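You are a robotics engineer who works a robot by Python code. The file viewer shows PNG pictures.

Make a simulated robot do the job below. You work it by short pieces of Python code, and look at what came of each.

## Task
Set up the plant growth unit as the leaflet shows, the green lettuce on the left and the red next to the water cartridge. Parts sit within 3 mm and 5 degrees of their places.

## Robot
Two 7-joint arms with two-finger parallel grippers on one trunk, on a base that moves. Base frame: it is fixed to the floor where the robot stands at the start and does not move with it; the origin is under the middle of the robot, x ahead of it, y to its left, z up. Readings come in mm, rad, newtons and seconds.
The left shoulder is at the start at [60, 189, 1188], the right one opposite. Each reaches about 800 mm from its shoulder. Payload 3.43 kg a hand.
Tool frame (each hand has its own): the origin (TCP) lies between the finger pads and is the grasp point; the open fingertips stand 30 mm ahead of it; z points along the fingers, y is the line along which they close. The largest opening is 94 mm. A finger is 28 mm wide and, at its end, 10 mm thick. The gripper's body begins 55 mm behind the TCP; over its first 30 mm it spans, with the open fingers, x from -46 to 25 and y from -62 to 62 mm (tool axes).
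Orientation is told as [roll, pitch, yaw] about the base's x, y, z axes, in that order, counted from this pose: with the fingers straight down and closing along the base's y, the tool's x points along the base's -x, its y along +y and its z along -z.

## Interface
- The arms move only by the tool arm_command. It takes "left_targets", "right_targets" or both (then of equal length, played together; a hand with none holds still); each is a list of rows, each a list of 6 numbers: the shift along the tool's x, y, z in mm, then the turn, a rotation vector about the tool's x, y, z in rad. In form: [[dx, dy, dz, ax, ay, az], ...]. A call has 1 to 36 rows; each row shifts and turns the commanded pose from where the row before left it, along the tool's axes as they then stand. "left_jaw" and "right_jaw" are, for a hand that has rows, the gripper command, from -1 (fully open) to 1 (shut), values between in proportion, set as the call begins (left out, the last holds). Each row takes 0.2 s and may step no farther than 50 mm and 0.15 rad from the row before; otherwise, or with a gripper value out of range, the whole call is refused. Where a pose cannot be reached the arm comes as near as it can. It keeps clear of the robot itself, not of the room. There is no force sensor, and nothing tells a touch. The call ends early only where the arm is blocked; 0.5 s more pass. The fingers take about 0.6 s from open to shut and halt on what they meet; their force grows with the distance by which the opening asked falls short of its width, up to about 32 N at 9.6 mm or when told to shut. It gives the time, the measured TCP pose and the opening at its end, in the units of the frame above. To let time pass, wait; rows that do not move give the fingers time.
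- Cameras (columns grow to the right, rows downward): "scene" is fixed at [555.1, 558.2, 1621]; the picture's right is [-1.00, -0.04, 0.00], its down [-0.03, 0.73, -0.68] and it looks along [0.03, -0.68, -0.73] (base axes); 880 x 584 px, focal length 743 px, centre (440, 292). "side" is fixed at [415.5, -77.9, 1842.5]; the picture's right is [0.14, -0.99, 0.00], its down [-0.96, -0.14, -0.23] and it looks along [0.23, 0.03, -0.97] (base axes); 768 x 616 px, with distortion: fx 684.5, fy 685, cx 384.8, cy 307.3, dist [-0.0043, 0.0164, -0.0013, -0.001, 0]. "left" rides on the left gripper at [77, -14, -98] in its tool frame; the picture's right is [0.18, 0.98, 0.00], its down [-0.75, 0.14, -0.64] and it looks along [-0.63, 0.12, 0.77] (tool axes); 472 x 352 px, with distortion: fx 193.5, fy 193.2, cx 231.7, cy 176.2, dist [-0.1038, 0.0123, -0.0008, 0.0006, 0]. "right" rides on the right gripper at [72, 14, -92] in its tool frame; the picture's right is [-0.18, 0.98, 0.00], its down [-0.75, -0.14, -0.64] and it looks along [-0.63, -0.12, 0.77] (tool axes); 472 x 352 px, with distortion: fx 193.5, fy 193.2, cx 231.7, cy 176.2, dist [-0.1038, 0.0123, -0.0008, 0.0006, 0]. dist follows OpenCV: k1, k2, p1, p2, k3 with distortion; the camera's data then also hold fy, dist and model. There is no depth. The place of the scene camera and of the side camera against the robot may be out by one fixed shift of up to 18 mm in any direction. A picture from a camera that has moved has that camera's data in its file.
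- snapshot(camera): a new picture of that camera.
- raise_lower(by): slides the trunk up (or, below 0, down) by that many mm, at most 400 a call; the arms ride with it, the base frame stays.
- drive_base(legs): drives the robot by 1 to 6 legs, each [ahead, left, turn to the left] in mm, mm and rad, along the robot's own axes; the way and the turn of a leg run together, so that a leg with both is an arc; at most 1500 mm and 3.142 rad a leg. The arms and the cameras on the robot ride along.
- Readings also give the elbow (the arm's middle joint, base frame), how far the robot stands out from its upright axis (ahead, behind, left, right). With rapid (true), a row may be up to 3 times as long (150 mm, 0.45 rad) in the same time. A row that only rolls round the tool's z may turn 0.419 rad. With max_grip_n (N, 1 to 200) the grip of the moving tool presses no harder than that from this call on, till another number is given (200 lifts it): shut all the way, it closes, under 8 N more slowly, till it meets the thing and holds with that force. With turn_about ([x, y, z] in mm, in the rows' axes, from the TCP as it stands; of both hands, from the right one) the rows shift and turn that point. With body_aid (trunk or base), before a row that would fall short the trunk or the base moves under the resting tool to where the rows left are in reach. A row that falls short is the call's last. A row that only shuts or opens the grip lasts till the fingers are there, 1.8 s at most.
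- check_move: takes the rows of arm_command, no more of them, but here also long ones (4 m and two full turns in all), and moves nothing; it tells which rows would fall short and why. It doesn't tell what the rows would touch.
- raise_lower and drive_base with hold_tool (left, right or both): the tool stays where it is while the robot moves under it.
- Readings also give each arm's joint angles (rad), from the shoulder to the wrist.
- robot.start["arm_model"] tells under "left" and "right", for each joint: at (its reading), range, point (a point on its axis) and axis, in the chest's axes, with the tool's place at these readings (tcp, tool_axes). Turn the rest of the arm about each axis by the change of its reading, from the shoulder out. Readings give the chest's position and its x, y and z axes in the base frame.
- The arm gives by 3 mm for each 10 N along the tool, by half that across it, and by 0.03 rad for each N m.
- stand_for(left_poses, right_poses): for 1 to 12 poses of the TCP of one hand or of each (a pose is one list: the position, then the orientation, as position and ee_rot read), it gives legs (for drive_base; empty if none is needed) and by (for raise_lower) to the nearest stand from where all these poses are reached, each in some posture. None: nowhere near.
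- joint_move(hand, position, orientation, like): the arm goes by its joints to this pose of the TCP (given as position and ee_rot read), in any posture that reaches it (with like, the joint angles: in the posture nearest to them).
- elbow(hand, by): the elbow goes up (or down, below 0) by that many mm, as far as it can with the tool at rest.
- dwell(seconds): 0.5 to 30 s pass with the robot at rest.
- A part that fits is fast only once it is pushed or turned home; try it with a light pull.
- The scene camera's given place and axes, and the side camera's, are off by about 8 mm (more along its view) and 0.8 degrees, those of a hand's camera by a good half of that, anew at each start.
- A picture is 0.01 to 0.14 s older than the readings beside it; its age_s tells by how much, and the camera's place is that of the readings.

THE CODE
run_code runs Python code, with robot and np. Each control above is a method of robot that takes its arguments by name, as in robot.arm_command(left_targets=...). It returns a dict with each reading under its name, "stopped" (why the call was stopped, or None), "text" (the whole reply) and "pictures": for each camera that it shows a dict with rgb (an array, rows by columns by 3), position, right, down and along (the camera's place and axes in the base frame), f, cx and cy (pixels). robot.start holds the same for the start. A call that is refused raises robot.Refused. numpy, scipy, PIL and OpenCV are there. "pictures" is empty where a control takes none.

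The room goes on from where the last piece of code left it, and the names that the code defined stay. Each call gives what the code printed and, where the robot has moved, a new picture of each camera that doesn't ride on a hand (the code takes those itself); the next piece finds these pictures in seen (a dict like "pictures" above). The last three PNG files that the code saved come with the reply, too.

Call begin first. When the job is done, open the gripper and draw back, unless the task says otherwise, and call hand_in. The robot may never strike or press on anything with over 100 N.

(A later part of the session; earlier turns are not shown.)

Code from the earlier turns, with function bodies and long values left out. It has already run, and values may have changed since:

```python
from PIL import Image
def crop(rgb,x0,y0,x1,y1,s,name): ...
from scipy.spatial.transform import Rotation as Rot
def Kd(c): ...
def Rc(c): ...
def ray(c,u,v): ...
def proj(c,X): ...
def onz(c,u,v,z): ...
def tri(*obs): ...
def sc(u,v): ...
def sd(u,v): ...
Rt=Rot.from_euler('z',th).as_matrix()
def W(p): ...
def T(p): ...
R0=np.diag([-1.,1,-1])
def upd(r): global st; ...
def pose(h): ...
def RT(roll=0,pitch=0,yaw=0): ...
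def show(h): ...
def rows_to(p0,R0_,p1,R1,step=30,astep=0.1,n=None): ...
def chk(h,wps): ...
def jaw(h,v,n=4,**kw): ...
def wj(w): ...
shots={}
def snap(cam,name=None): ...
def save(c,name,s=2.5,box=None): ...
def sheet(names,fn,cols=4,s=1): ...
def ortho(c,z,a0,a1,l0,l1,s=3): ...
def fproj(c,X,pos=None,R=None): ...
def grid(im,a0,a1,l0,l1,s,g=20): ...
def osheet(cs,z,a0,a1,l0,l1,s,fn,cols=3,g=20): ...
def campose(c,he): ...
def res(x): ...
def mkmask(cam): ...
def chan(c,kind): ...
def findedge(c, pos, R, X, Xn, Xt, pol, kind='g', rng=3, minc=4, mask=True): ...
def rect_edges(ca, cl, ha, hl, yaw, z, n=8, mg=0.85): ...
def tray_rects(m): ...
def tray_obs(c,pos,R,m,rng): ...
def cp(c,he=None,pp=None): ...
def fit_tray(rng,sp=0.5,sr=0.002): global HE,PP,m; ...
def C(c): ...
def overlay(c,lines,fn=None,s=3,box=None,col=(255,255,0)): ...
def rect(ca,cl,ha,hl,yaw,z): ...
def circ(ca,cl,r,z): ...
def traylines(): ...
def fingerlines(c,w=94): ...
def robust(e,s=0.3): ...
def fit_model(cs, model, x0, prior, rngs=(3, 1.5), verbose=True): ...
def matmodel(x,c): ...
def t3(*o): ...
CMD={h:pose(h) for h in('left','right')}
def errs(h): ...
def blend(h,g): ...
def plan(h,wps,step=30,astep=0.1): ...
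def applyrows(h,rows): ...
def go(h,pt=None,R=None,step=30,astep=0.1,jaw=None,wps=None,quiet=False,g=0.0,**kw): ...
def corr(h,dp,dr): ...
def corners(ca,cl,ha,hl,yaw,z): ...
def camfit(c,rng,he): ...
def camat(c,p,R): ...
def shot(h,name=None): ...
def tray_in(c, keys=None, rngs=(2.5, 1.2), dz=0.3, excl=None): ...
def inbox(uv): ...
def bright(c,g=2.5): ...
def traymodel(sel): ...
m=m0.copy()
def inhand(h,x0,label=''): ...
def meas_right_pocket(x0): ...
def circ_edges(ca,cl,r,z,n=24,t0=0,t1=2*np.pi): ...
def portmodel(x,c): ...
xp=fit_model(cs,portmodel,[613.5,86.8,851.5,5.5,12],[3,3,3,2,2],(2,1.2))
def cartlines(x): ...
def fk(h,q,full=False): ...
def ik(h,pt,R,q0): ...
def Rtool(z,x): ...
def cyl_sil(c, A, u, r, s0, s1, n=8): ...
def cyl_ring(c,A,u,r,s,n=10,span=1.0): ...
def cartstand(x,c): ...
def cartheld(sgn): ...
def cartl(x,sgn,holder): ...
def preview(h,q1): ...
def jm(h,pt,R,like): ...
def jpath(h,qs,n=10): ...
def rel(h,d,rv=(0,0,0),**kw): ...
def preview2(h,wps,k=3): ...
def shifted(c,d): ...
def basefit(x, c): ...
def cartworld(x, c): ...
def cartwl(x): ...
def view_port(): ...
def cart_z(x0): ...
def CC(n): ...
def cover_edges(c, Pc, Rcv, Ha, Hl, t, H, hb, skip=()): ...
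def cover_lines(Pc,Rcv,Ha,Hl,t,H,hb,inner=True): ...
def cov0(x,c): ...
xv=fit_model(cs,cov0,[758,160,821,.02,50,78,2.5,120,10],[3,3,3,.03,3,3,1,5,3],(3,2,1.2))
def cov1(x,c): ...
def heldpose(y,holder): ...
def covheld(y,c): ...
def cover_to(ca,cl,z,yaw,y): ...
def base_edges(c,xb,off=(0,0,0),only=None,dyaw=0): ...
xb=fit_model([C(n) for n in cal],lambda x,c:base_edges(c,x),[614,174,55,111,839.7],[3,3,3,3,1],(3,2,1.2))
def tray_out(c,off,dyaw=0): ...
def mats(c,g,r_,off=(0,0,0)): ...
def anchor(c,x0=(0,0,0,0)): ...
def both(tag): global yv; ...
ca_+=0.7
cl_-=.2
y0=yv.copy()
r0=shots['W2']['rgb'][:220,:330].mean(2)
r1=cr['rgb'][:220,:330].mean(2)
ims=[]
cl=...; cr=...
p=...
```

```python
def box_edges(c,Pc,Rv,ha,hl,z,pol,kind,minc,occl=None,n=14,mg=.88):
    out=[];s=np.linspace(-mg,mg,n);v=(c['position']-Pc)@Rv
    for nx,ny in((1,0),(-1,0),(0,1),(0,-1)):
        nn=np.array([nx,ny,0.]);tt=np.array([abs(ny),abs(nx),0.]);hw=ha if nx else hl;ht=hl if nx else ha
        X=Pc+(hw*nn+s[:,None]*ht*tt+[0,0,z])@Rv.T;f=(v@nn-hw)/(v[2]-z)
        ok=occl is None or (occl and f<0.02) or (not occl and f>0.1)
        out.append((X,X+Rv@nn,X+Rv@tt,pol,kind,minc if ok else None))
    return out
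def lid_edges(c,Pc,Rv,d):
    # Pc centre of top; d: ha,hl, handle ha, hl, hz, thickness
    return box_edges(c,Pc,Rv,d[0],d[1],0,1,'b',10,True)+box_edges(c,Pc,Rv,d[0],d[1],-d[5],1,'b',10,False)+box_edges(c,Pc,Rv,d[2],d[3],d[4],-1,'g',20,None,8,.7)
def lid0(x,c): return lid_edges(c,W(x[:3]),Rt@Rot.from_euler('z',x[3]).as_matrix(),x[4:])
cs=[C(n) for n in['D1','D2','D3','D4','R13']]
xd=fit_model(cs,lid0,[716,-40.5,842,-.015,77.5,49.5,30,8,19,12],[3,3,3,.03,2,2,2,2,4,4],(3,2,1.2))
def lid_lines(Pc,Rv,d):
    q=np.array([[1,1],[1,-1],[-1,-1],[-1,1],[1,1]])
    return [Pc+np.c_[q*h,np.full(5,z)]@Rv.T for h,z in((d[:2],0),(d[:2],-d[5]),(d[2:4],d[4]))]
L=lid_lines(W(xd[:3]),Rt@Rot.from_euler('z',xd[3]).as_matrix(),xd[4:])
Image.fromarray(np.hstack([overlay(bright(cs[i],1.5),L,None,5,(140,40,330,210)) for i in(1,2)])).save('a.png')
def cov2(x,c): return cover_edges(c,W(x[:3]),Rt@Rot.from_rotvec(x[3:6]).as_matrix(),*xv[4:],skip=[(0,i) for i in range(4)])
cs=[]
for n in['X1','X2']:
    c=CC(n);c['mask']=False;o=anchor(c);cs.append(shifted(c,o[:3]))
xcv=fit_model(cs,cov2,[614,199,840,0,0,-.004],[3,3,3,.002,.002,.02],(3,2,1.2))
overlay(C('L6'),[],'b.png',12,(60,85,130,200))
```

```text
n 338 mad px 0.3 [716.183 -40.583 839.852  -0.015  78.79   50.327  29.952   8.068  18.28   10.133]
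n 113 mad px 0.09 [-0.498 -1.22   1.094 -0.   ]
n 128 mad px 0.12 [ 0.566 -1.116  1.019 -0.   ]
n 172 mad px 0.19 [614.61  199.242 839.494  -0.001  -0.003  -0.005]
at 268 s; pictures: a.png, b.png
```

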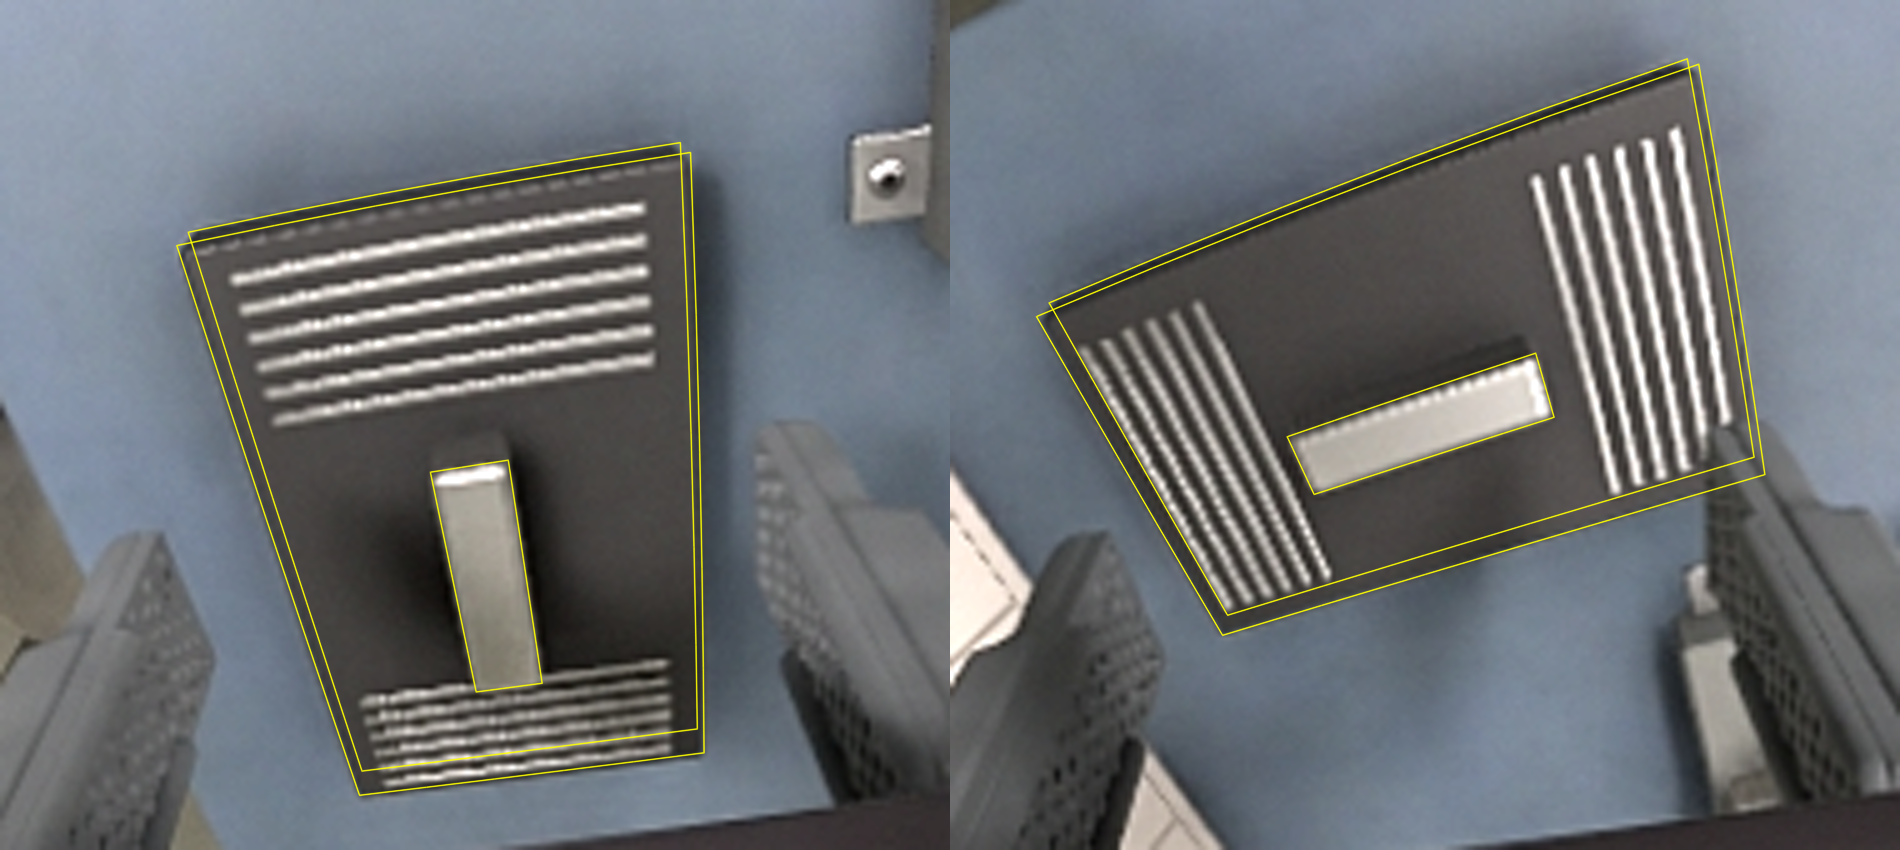

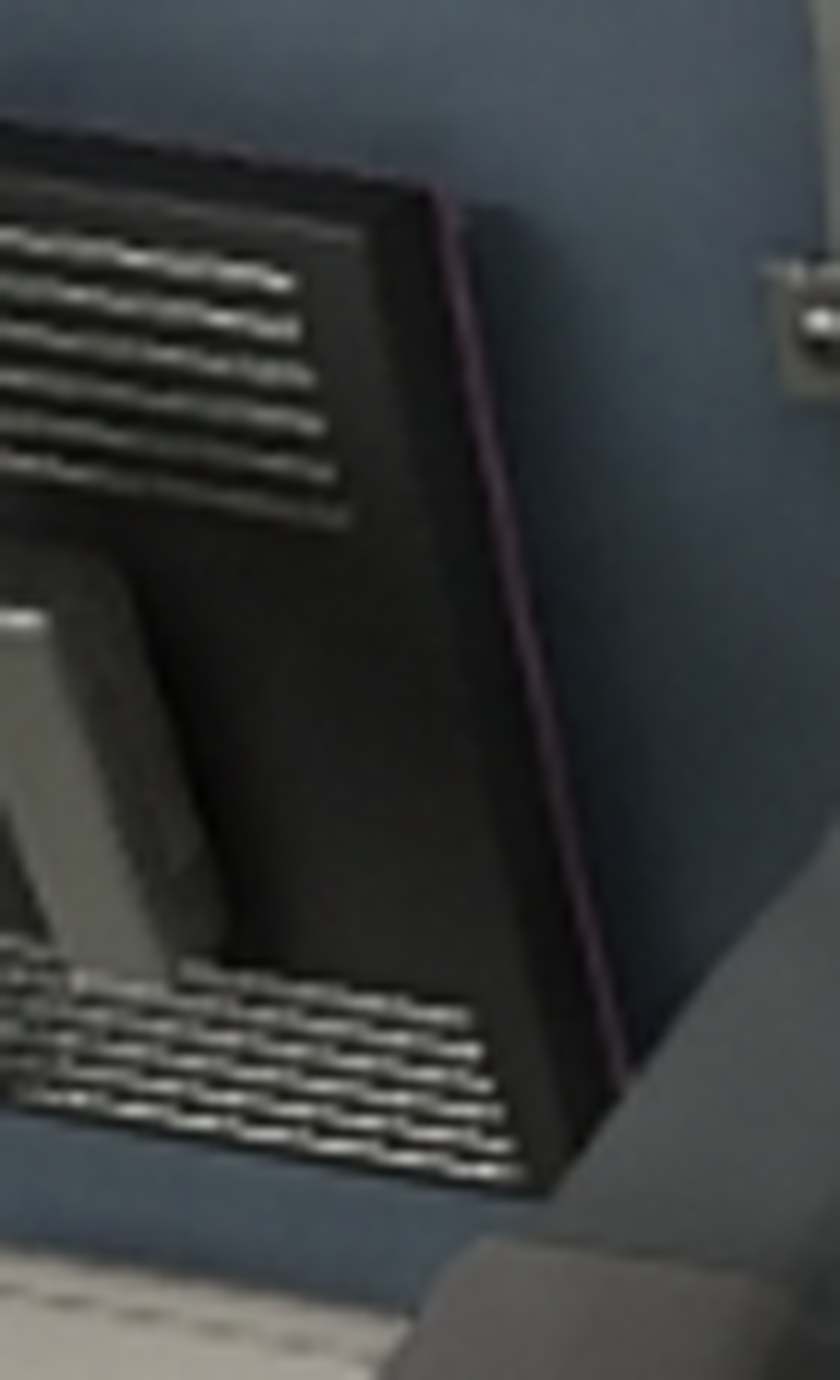

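```python
go('right',(716.2,-40.6,960),RT(0,0,-.86),astep=.13,jaw=wj(44),g=.3)
go('right',(716.2,-40.6,910),step=15)
dl_=np.array([77.9,49.7,29.95,8.07,16.1,13.])
def lid1(x,c): return lid_edges(c,W(x[:3]),Rt@Rot.from_euler('z',x[3]).as_matrix(),dl_)
c=shot('right','D5');c['mask']=False
x=fit_model([c],lid1,[716.2,-40.6,842,-.015],[3,3,1,.03],(2.5,1.2))
go('right',(x[0],x[1],875),RT(0,0,np.degrees(x[3])),step=8)
c=shot('right','D6');c['mask']=False
x=fit_model([c],lid1,x,[3,3,1,.03],(2.5,1.2))
overlay(bright(c,1.5),lid_lines(W(x[:3]),Rt@Rot.from_euler('z',x[3]).as_matrix(),dl_)+fingerlines(c,44),'a.png',5,(110,20,360,230))
```

```text
right T [714.8 -41.3 961.5] rpy [ 0.   -0.06 -0.87] w 44.5 q [ 0.2   1.03  0.26  1.2  -0.    0.65 -0.17] t 270.2
    err [-1.4 -0.7  1.5] [-0.   -0.06 -0.01]
right T [716.7 -41.  911.4] rpy [-0.06  0.11 -0.98] w 44.5 q [ 0.19  1.16  0.26  1.11 -0.    0.61 -0.17] t 271.3
    err [ 0.5 -0.4  1.4] [-0.06  0.13 -0.12]
n 50 mad px 0.14 [715.535 -40.052 841.333  -0.018]
right T [715.7 -40.1 874.8] rpy [-0.06  0.   -0.98] w 44.5 q [ 0.19  1.27  0.26  1.03 -0.    0.58 -0.17] t 272.8
    err [ 0.2 -0.1 -0.2] [-0.06  0.    0.05]
n 51 mad px 0.29 [716.199 -40.489 840.854  -0.016]
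at 273 s; pictures: scene, side, a.png
```

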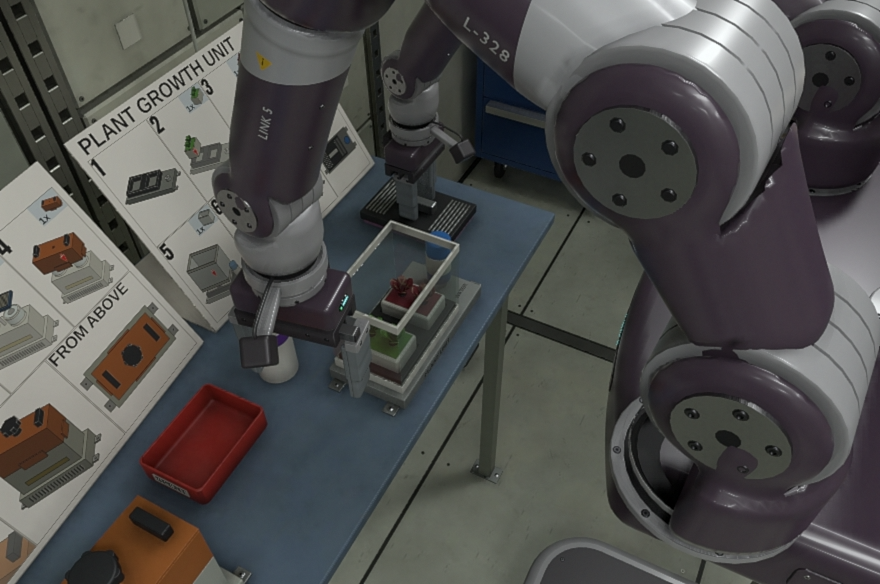

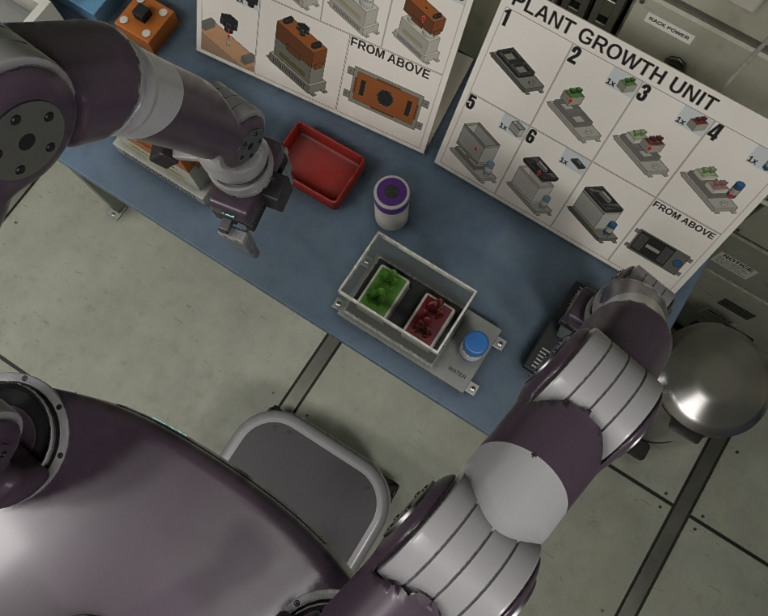

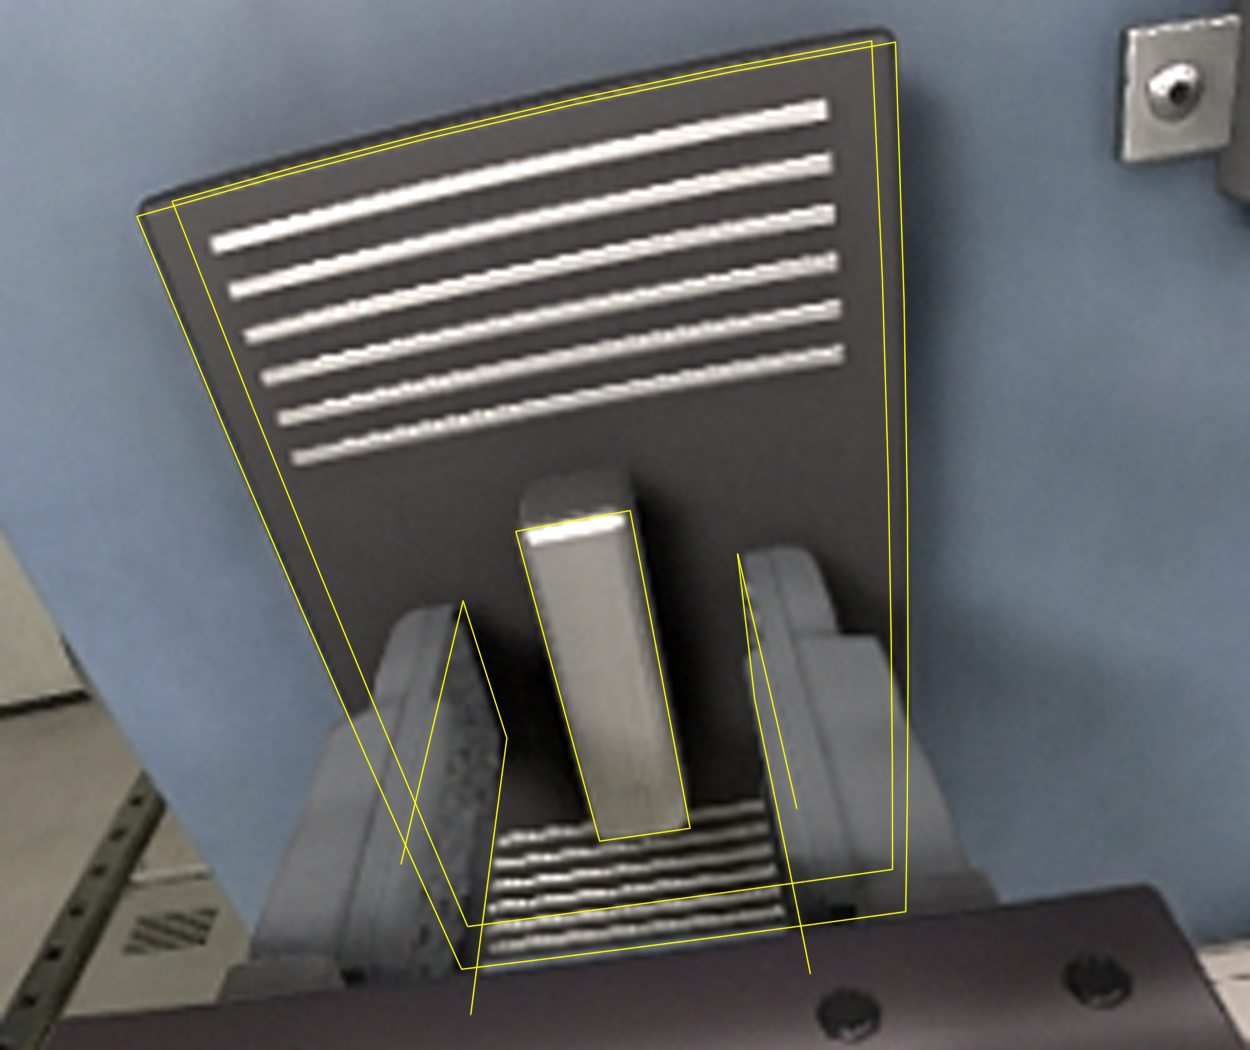

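```python
go('right',(715.7,-40.4,874.2),jaw=wj(26))
jaw('right',1,6,max_grip_n=32)
c0=shot('right','D7')
go('right',(715.7,-40.4,900),step=8)
c1=shot('right','D8')
upd(robot.dwell(seconds=2))
c2=shot('right','D9')
r0=c0['rgb'][:230,100:340].mean(2);r1=c2['rgb'][:230,100:340].mean(2)
Image.fromarray(np.clip(np.stack([r0,r1,r1],-1)*1.4,0,255).astype(np.uint8)).resize((240*5,230*5),Image.BICUBIC).save('a.png')
```

```text
right T [715.5 -40.6 875.3] rpy [ 0.06  0.11 -0.98] w 26.3 q [ 0.19  1.27  0.26  1.03 -0.    0.59 -0.17] t 273.3
    err [-0.2 -0.2  1.1] [0.06 0.11 0.05]
right T [715.5 -40.7 875.5] rpy [ 0.06  0.   -0.87] w 16.0 q [ 0.2   1.27  0.26  1.03  0.    0.59 -0.17] t 275.1
right T [714.6 -41.2 898.2] rpy [ 0.06  0.17 -0.98] w 16.0 q [ 0.2   1.19  0.26  1.08 -0.    0.6  -0.17] t 276.3
    err [-1.1 -0.8 -1.8] [0.06 0.17 0.05]
at 278 s; pictures: scene, side, a.png
```

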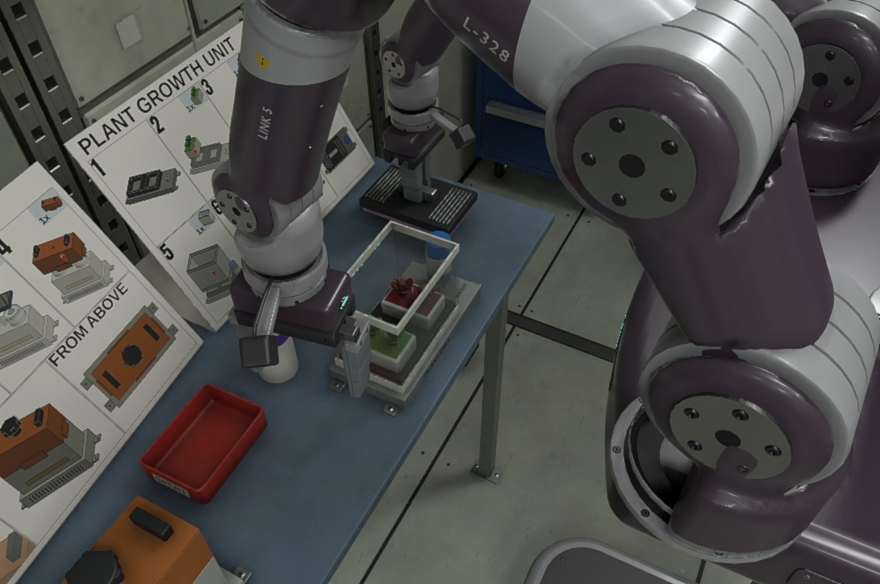

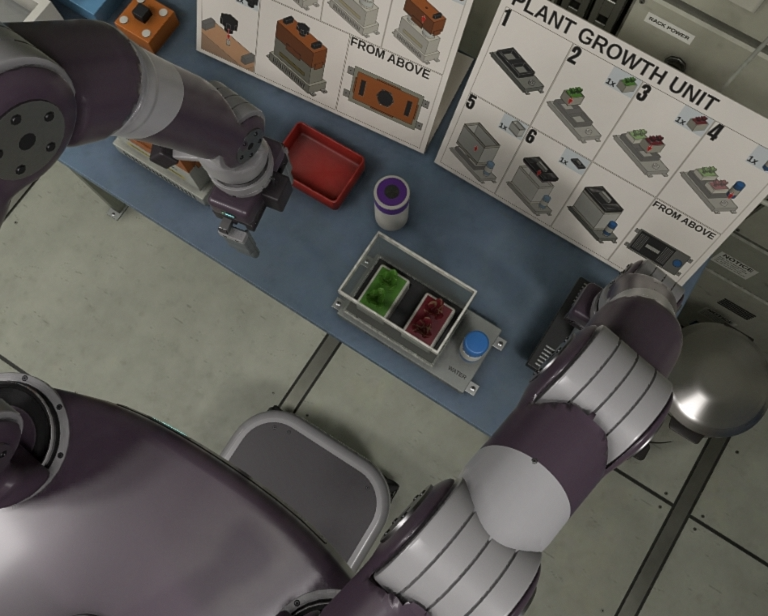

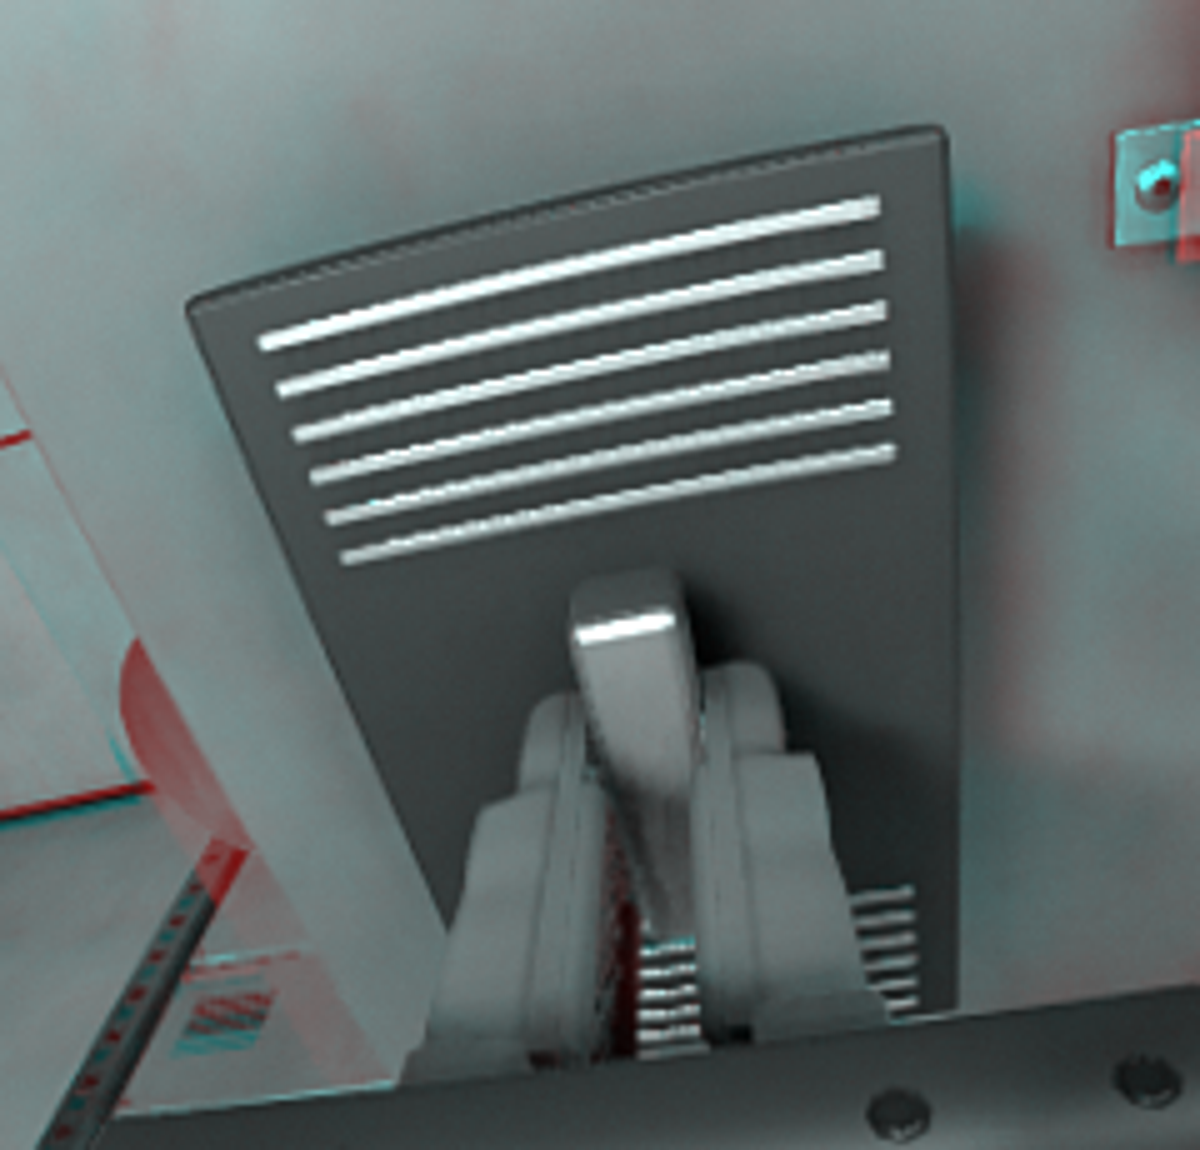

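```python
go('right',(712,-40,1055),step=20)
go('right',(640,60,1055),RT(0,0,60),step=20,astep=.08)
go('right',(614.5,199,1055),RT(0,0,89.7),step=20,astep=.08,g=.3)
go('right',(614.5,199,1035),step=10,g=.2)
cr=shot('right','E1');cr['mask']=False
RLv=RT(0,-35,-80)
chk('left',[((595,375,1000),RLv),((595,365,965),RLv)])
go('left',wps=[((595,375,1000),RLv),((595,365,965),RLv)],g=.5)
cl=shot('left','E1L')
Lc=cover_lines(W(xcv[:3]),Rt@Rot.from_rotvec(xcv[3:6]).as_matrix(),*xv[4:])
overlay(cr,Lc[1::2],'a.png',5,(60,0,360,220));overlay(bright(cl,1.3),[],'b.png',6,(120,80,360,230))
```

```text
right T [ 712.3  -41.6 1055.7] rpy [ 0.11  0.11 -1.04] w 16.0 q [ 0.2   0.81  0.24  1.3   0.    0.79 -0.17] t 280.4
    err [ 0.3 -1.6  0.7] [ 0.12  0.11 -0.  ]
right T [ 639.5   59.1 1055.7] rpy [ 0.   -0.11 60.15] w 16.0 q [-0.01  0.56  0.39  1.64  0.    0.55 -1.03] t 283.7
    err [-0.5 -0.9  0.7] [ 0.1  -0.06  0.15]
right T [ 615.   199.4 1056.1] rpy [-0.11  0.06 89.66] w 16.0 q [-0.37  0.55  0.39  1.63 -0.01  0.57 -1.18] t 285.6
    err [0.5 0.4 1.1] [-0.06 -0.11 -0.04]
right T [ 615.3  199.6 1035.5] rpy [-0.11 -0.06 89.55] w 16.0 q [-0.36  0.59  0.4   1.62 -0.01  0.52 -1.18] t 286.6
    err [0.8 0.6 0.5] [ 0.07 -0.08 -0.14]
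every row is in reach
left T [596.5 364.2 964.9] rpy [  0.06 -35.18 -80.22] w 93.8 q [ 0.14  0.61  0.82  1.49  1.28  0.65 -2.75] t 288.9
    err [ 1.5 -0.8 -0.1] [-0.17 -0.08 -0.19]
at 289 s; pictures: scene, side, a.png, b.png
```

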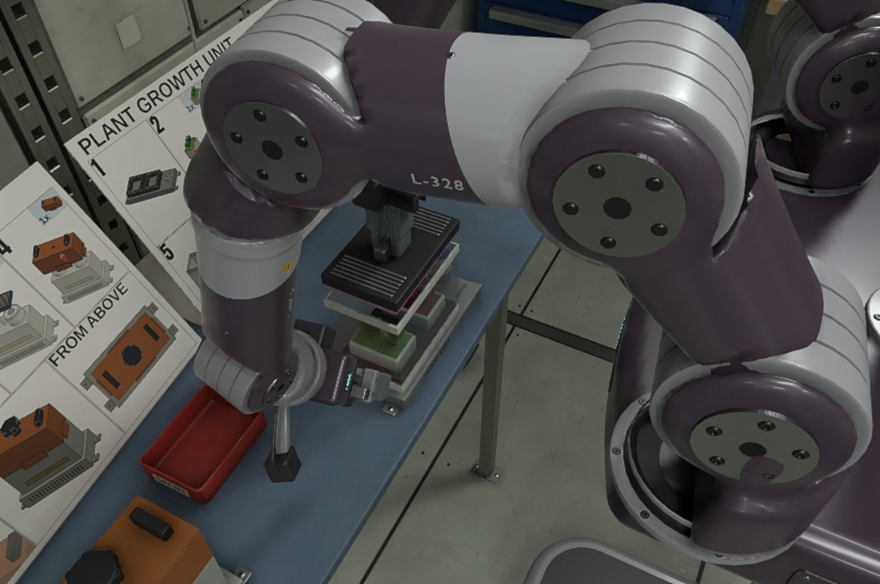

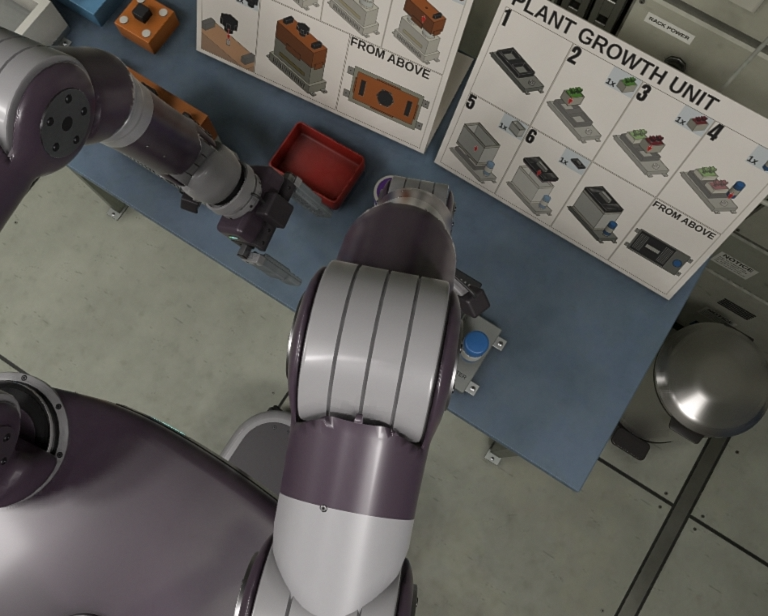

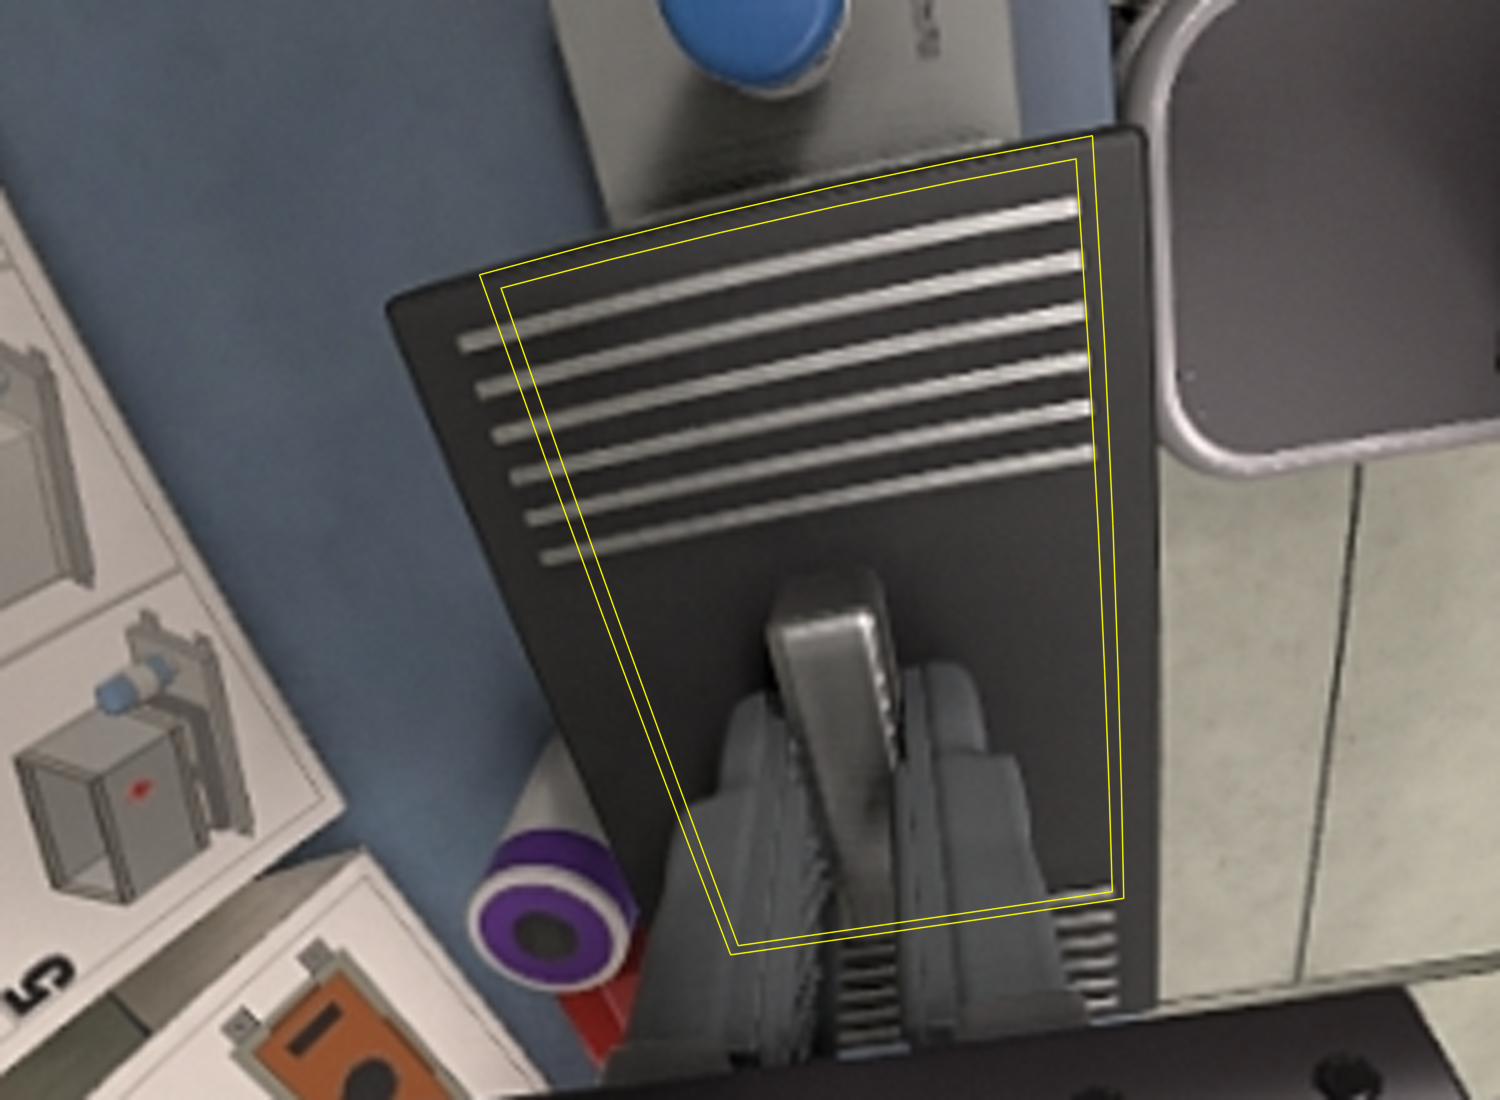

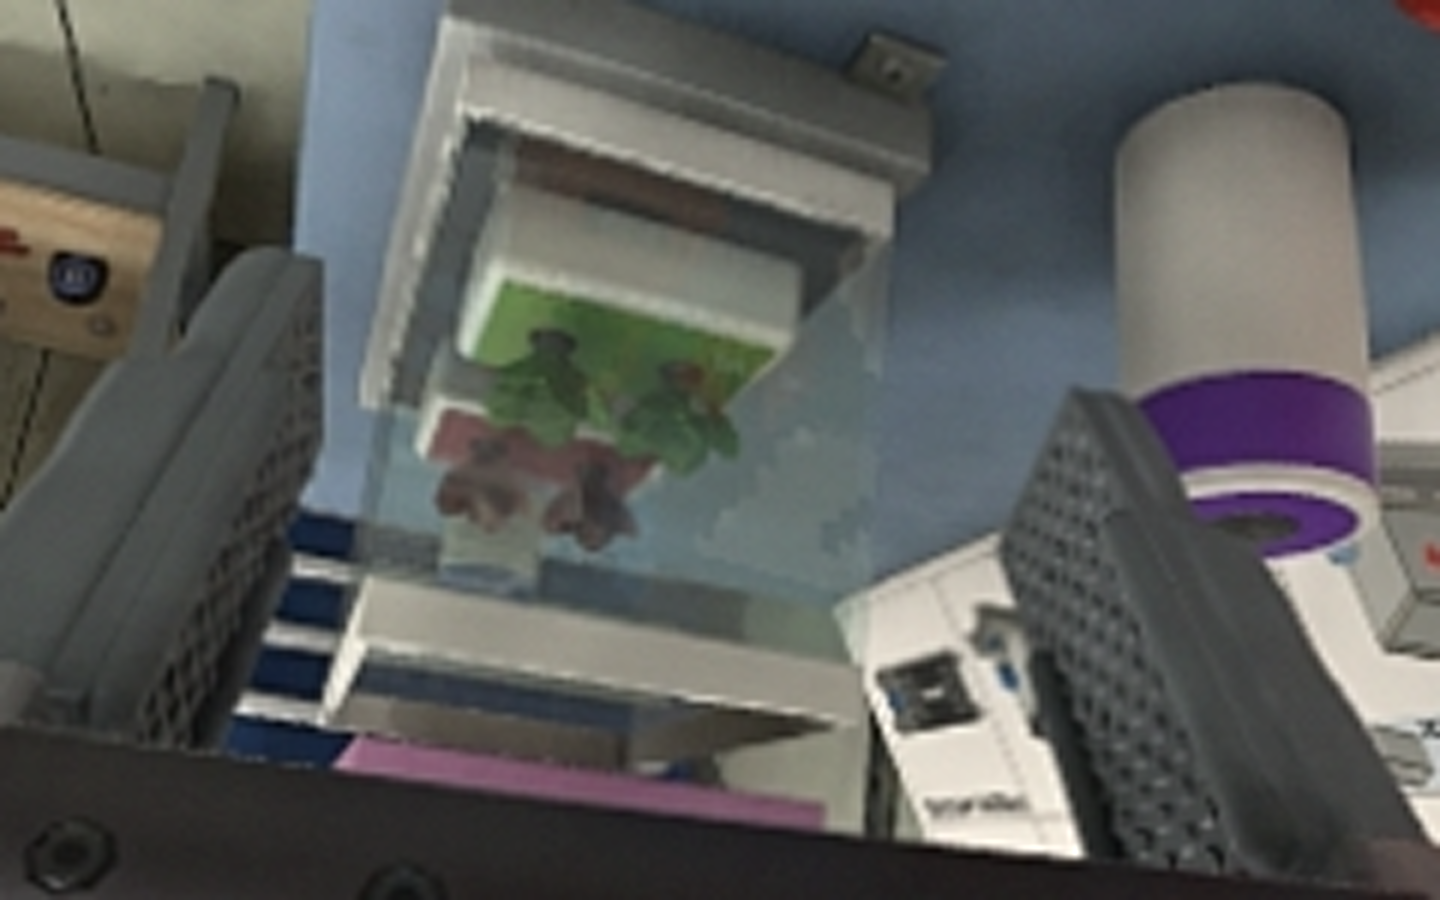

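```python
go('left',(597,365,987),RT(0,-37,-82),g=.3)
go('right',(614.5,199,1022),step=7)
def lidheld(x,c):
    p,R=c.get('holder',c['tool']);Rv=R@R0@Rot.from_rotvec(x[3:6]).as_matrix();Pc=p+R@x[:3]
    return box_edges(c,Pc,Rv,x[6],x[7],-1,0,'g',6,None)+box_edges(c,Pc,Rv,29.95,8.07,16.1,-1,'g',20,None,8,.7)[1:2]
cD=CC('D9');cD['mask']=False
xh=fit_model([cD],lidheld,[0,0,33,0,0,0,78,50],[2,2,1,.002,.002,.02,.3,.3],(2.5,1.2));print([(a[0],a[1].sum()) for a in fit_model.O[0]])
cr=shot('right','E2');cr['mask']=False;cl=shot('left','E2L');cl['mask']=False
o=fit_model([cr],lambda x,c:base_edges(c,xb,x,only=(0,1))+[(*circ_edges(xp[0]+x[0],xp[1]+x[1],17,921.5+x[2]),-1,'br',10)],[0,0,0],[3,3,.7],(2.5,1.2));print([(a[0],a[1].sum()) for a in fit_model.O[0]])
p,R=cr['tool'];Pl=p+R@xh[:3]-W(o);Rl_=R@R0@Rot.from_rotvec(xh[3:6]).as_matrix()
print('lid',T(Pl),Rot.from_matrix(Rt.T@Rl_).as_rotvec(),'cover top',T(W(xcv[:3])+Rt@Rot.from_rotvec(xcv[3:6]).as_matrix()@[0,0,124.5]))
overlay(shifted(cr,o),lid_lines(Pl,Rl_,[78,50,30,8,16.1,13])[:1]+Lc[1:2]+[circ(xp[0],xp[1],17,921.5)],'a.png',6,(110,0,320,120))
ol=fit_model([cl],lambda x,c:cover_edges(c,W(xcv[:3]+x),Rt@Rot.from_rotvec(xcv[3:6]).as_matrix(),*xv[4:],skip=[(0,0),(0,1),(0,3),(1,3)]),[0,0,0],[3,3,3],(2.5,1.2))
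cl2=shifted(cl,ol)
overlay(bright(cl2,1.3),lid_lines(Pl,Rl_,[78,50,30,8,16.1,13])[:2]+Lc[1::2],'b.png',13,(160,155,285,230));overlay(bright(cl2,1.3),[],'c.png',13,(160,155,285,230))
```

```text
left T [597.8 365.8 986.2] rpy [  0.   -36.9  -81.88] w 93.8 q [ 0.16  0.57  0.78  1.52  1.21  0.7  -2.71] t 289.5
    err [ 0.8  0.8 -0.8] [0.1  0.01 0.12]
right T [ 613.6  198.4 1022.8] rpy [-0.11 -0.06 89.55] w 16.0 q [-0.36  0.61  0.42  1.61 -0.01  0.5  -1.18] t 290.1
    err [-0.9 -0.6  0.8] [ 0.06 -0.06 -0.11]
n 54 mad px 0.1 [ 0.181 -0.217 31.999  0.    -0.001  0.002 78.31  49.738]
[(0, np.int64(12)), (1, np.int64(13)), (2, np.int64(11)), (3, np.int64(10)), (4, np.int64(8))]
n 15 mad px 0.11 [-0.189  1.31  -0.459]
[(0, np.int64(4)), (1, np.int64(2)), (4, np.int64(9))]
lid [614.933 197.507 990.461] [ 0.    -0.001  1.567] cover top [614.248 199.385 963.993]
n 72 mad px 0.17 [-0.963 -1.6    0.498]
at 290 s; pictures: scene, side, a.png, b.png, c.png
```

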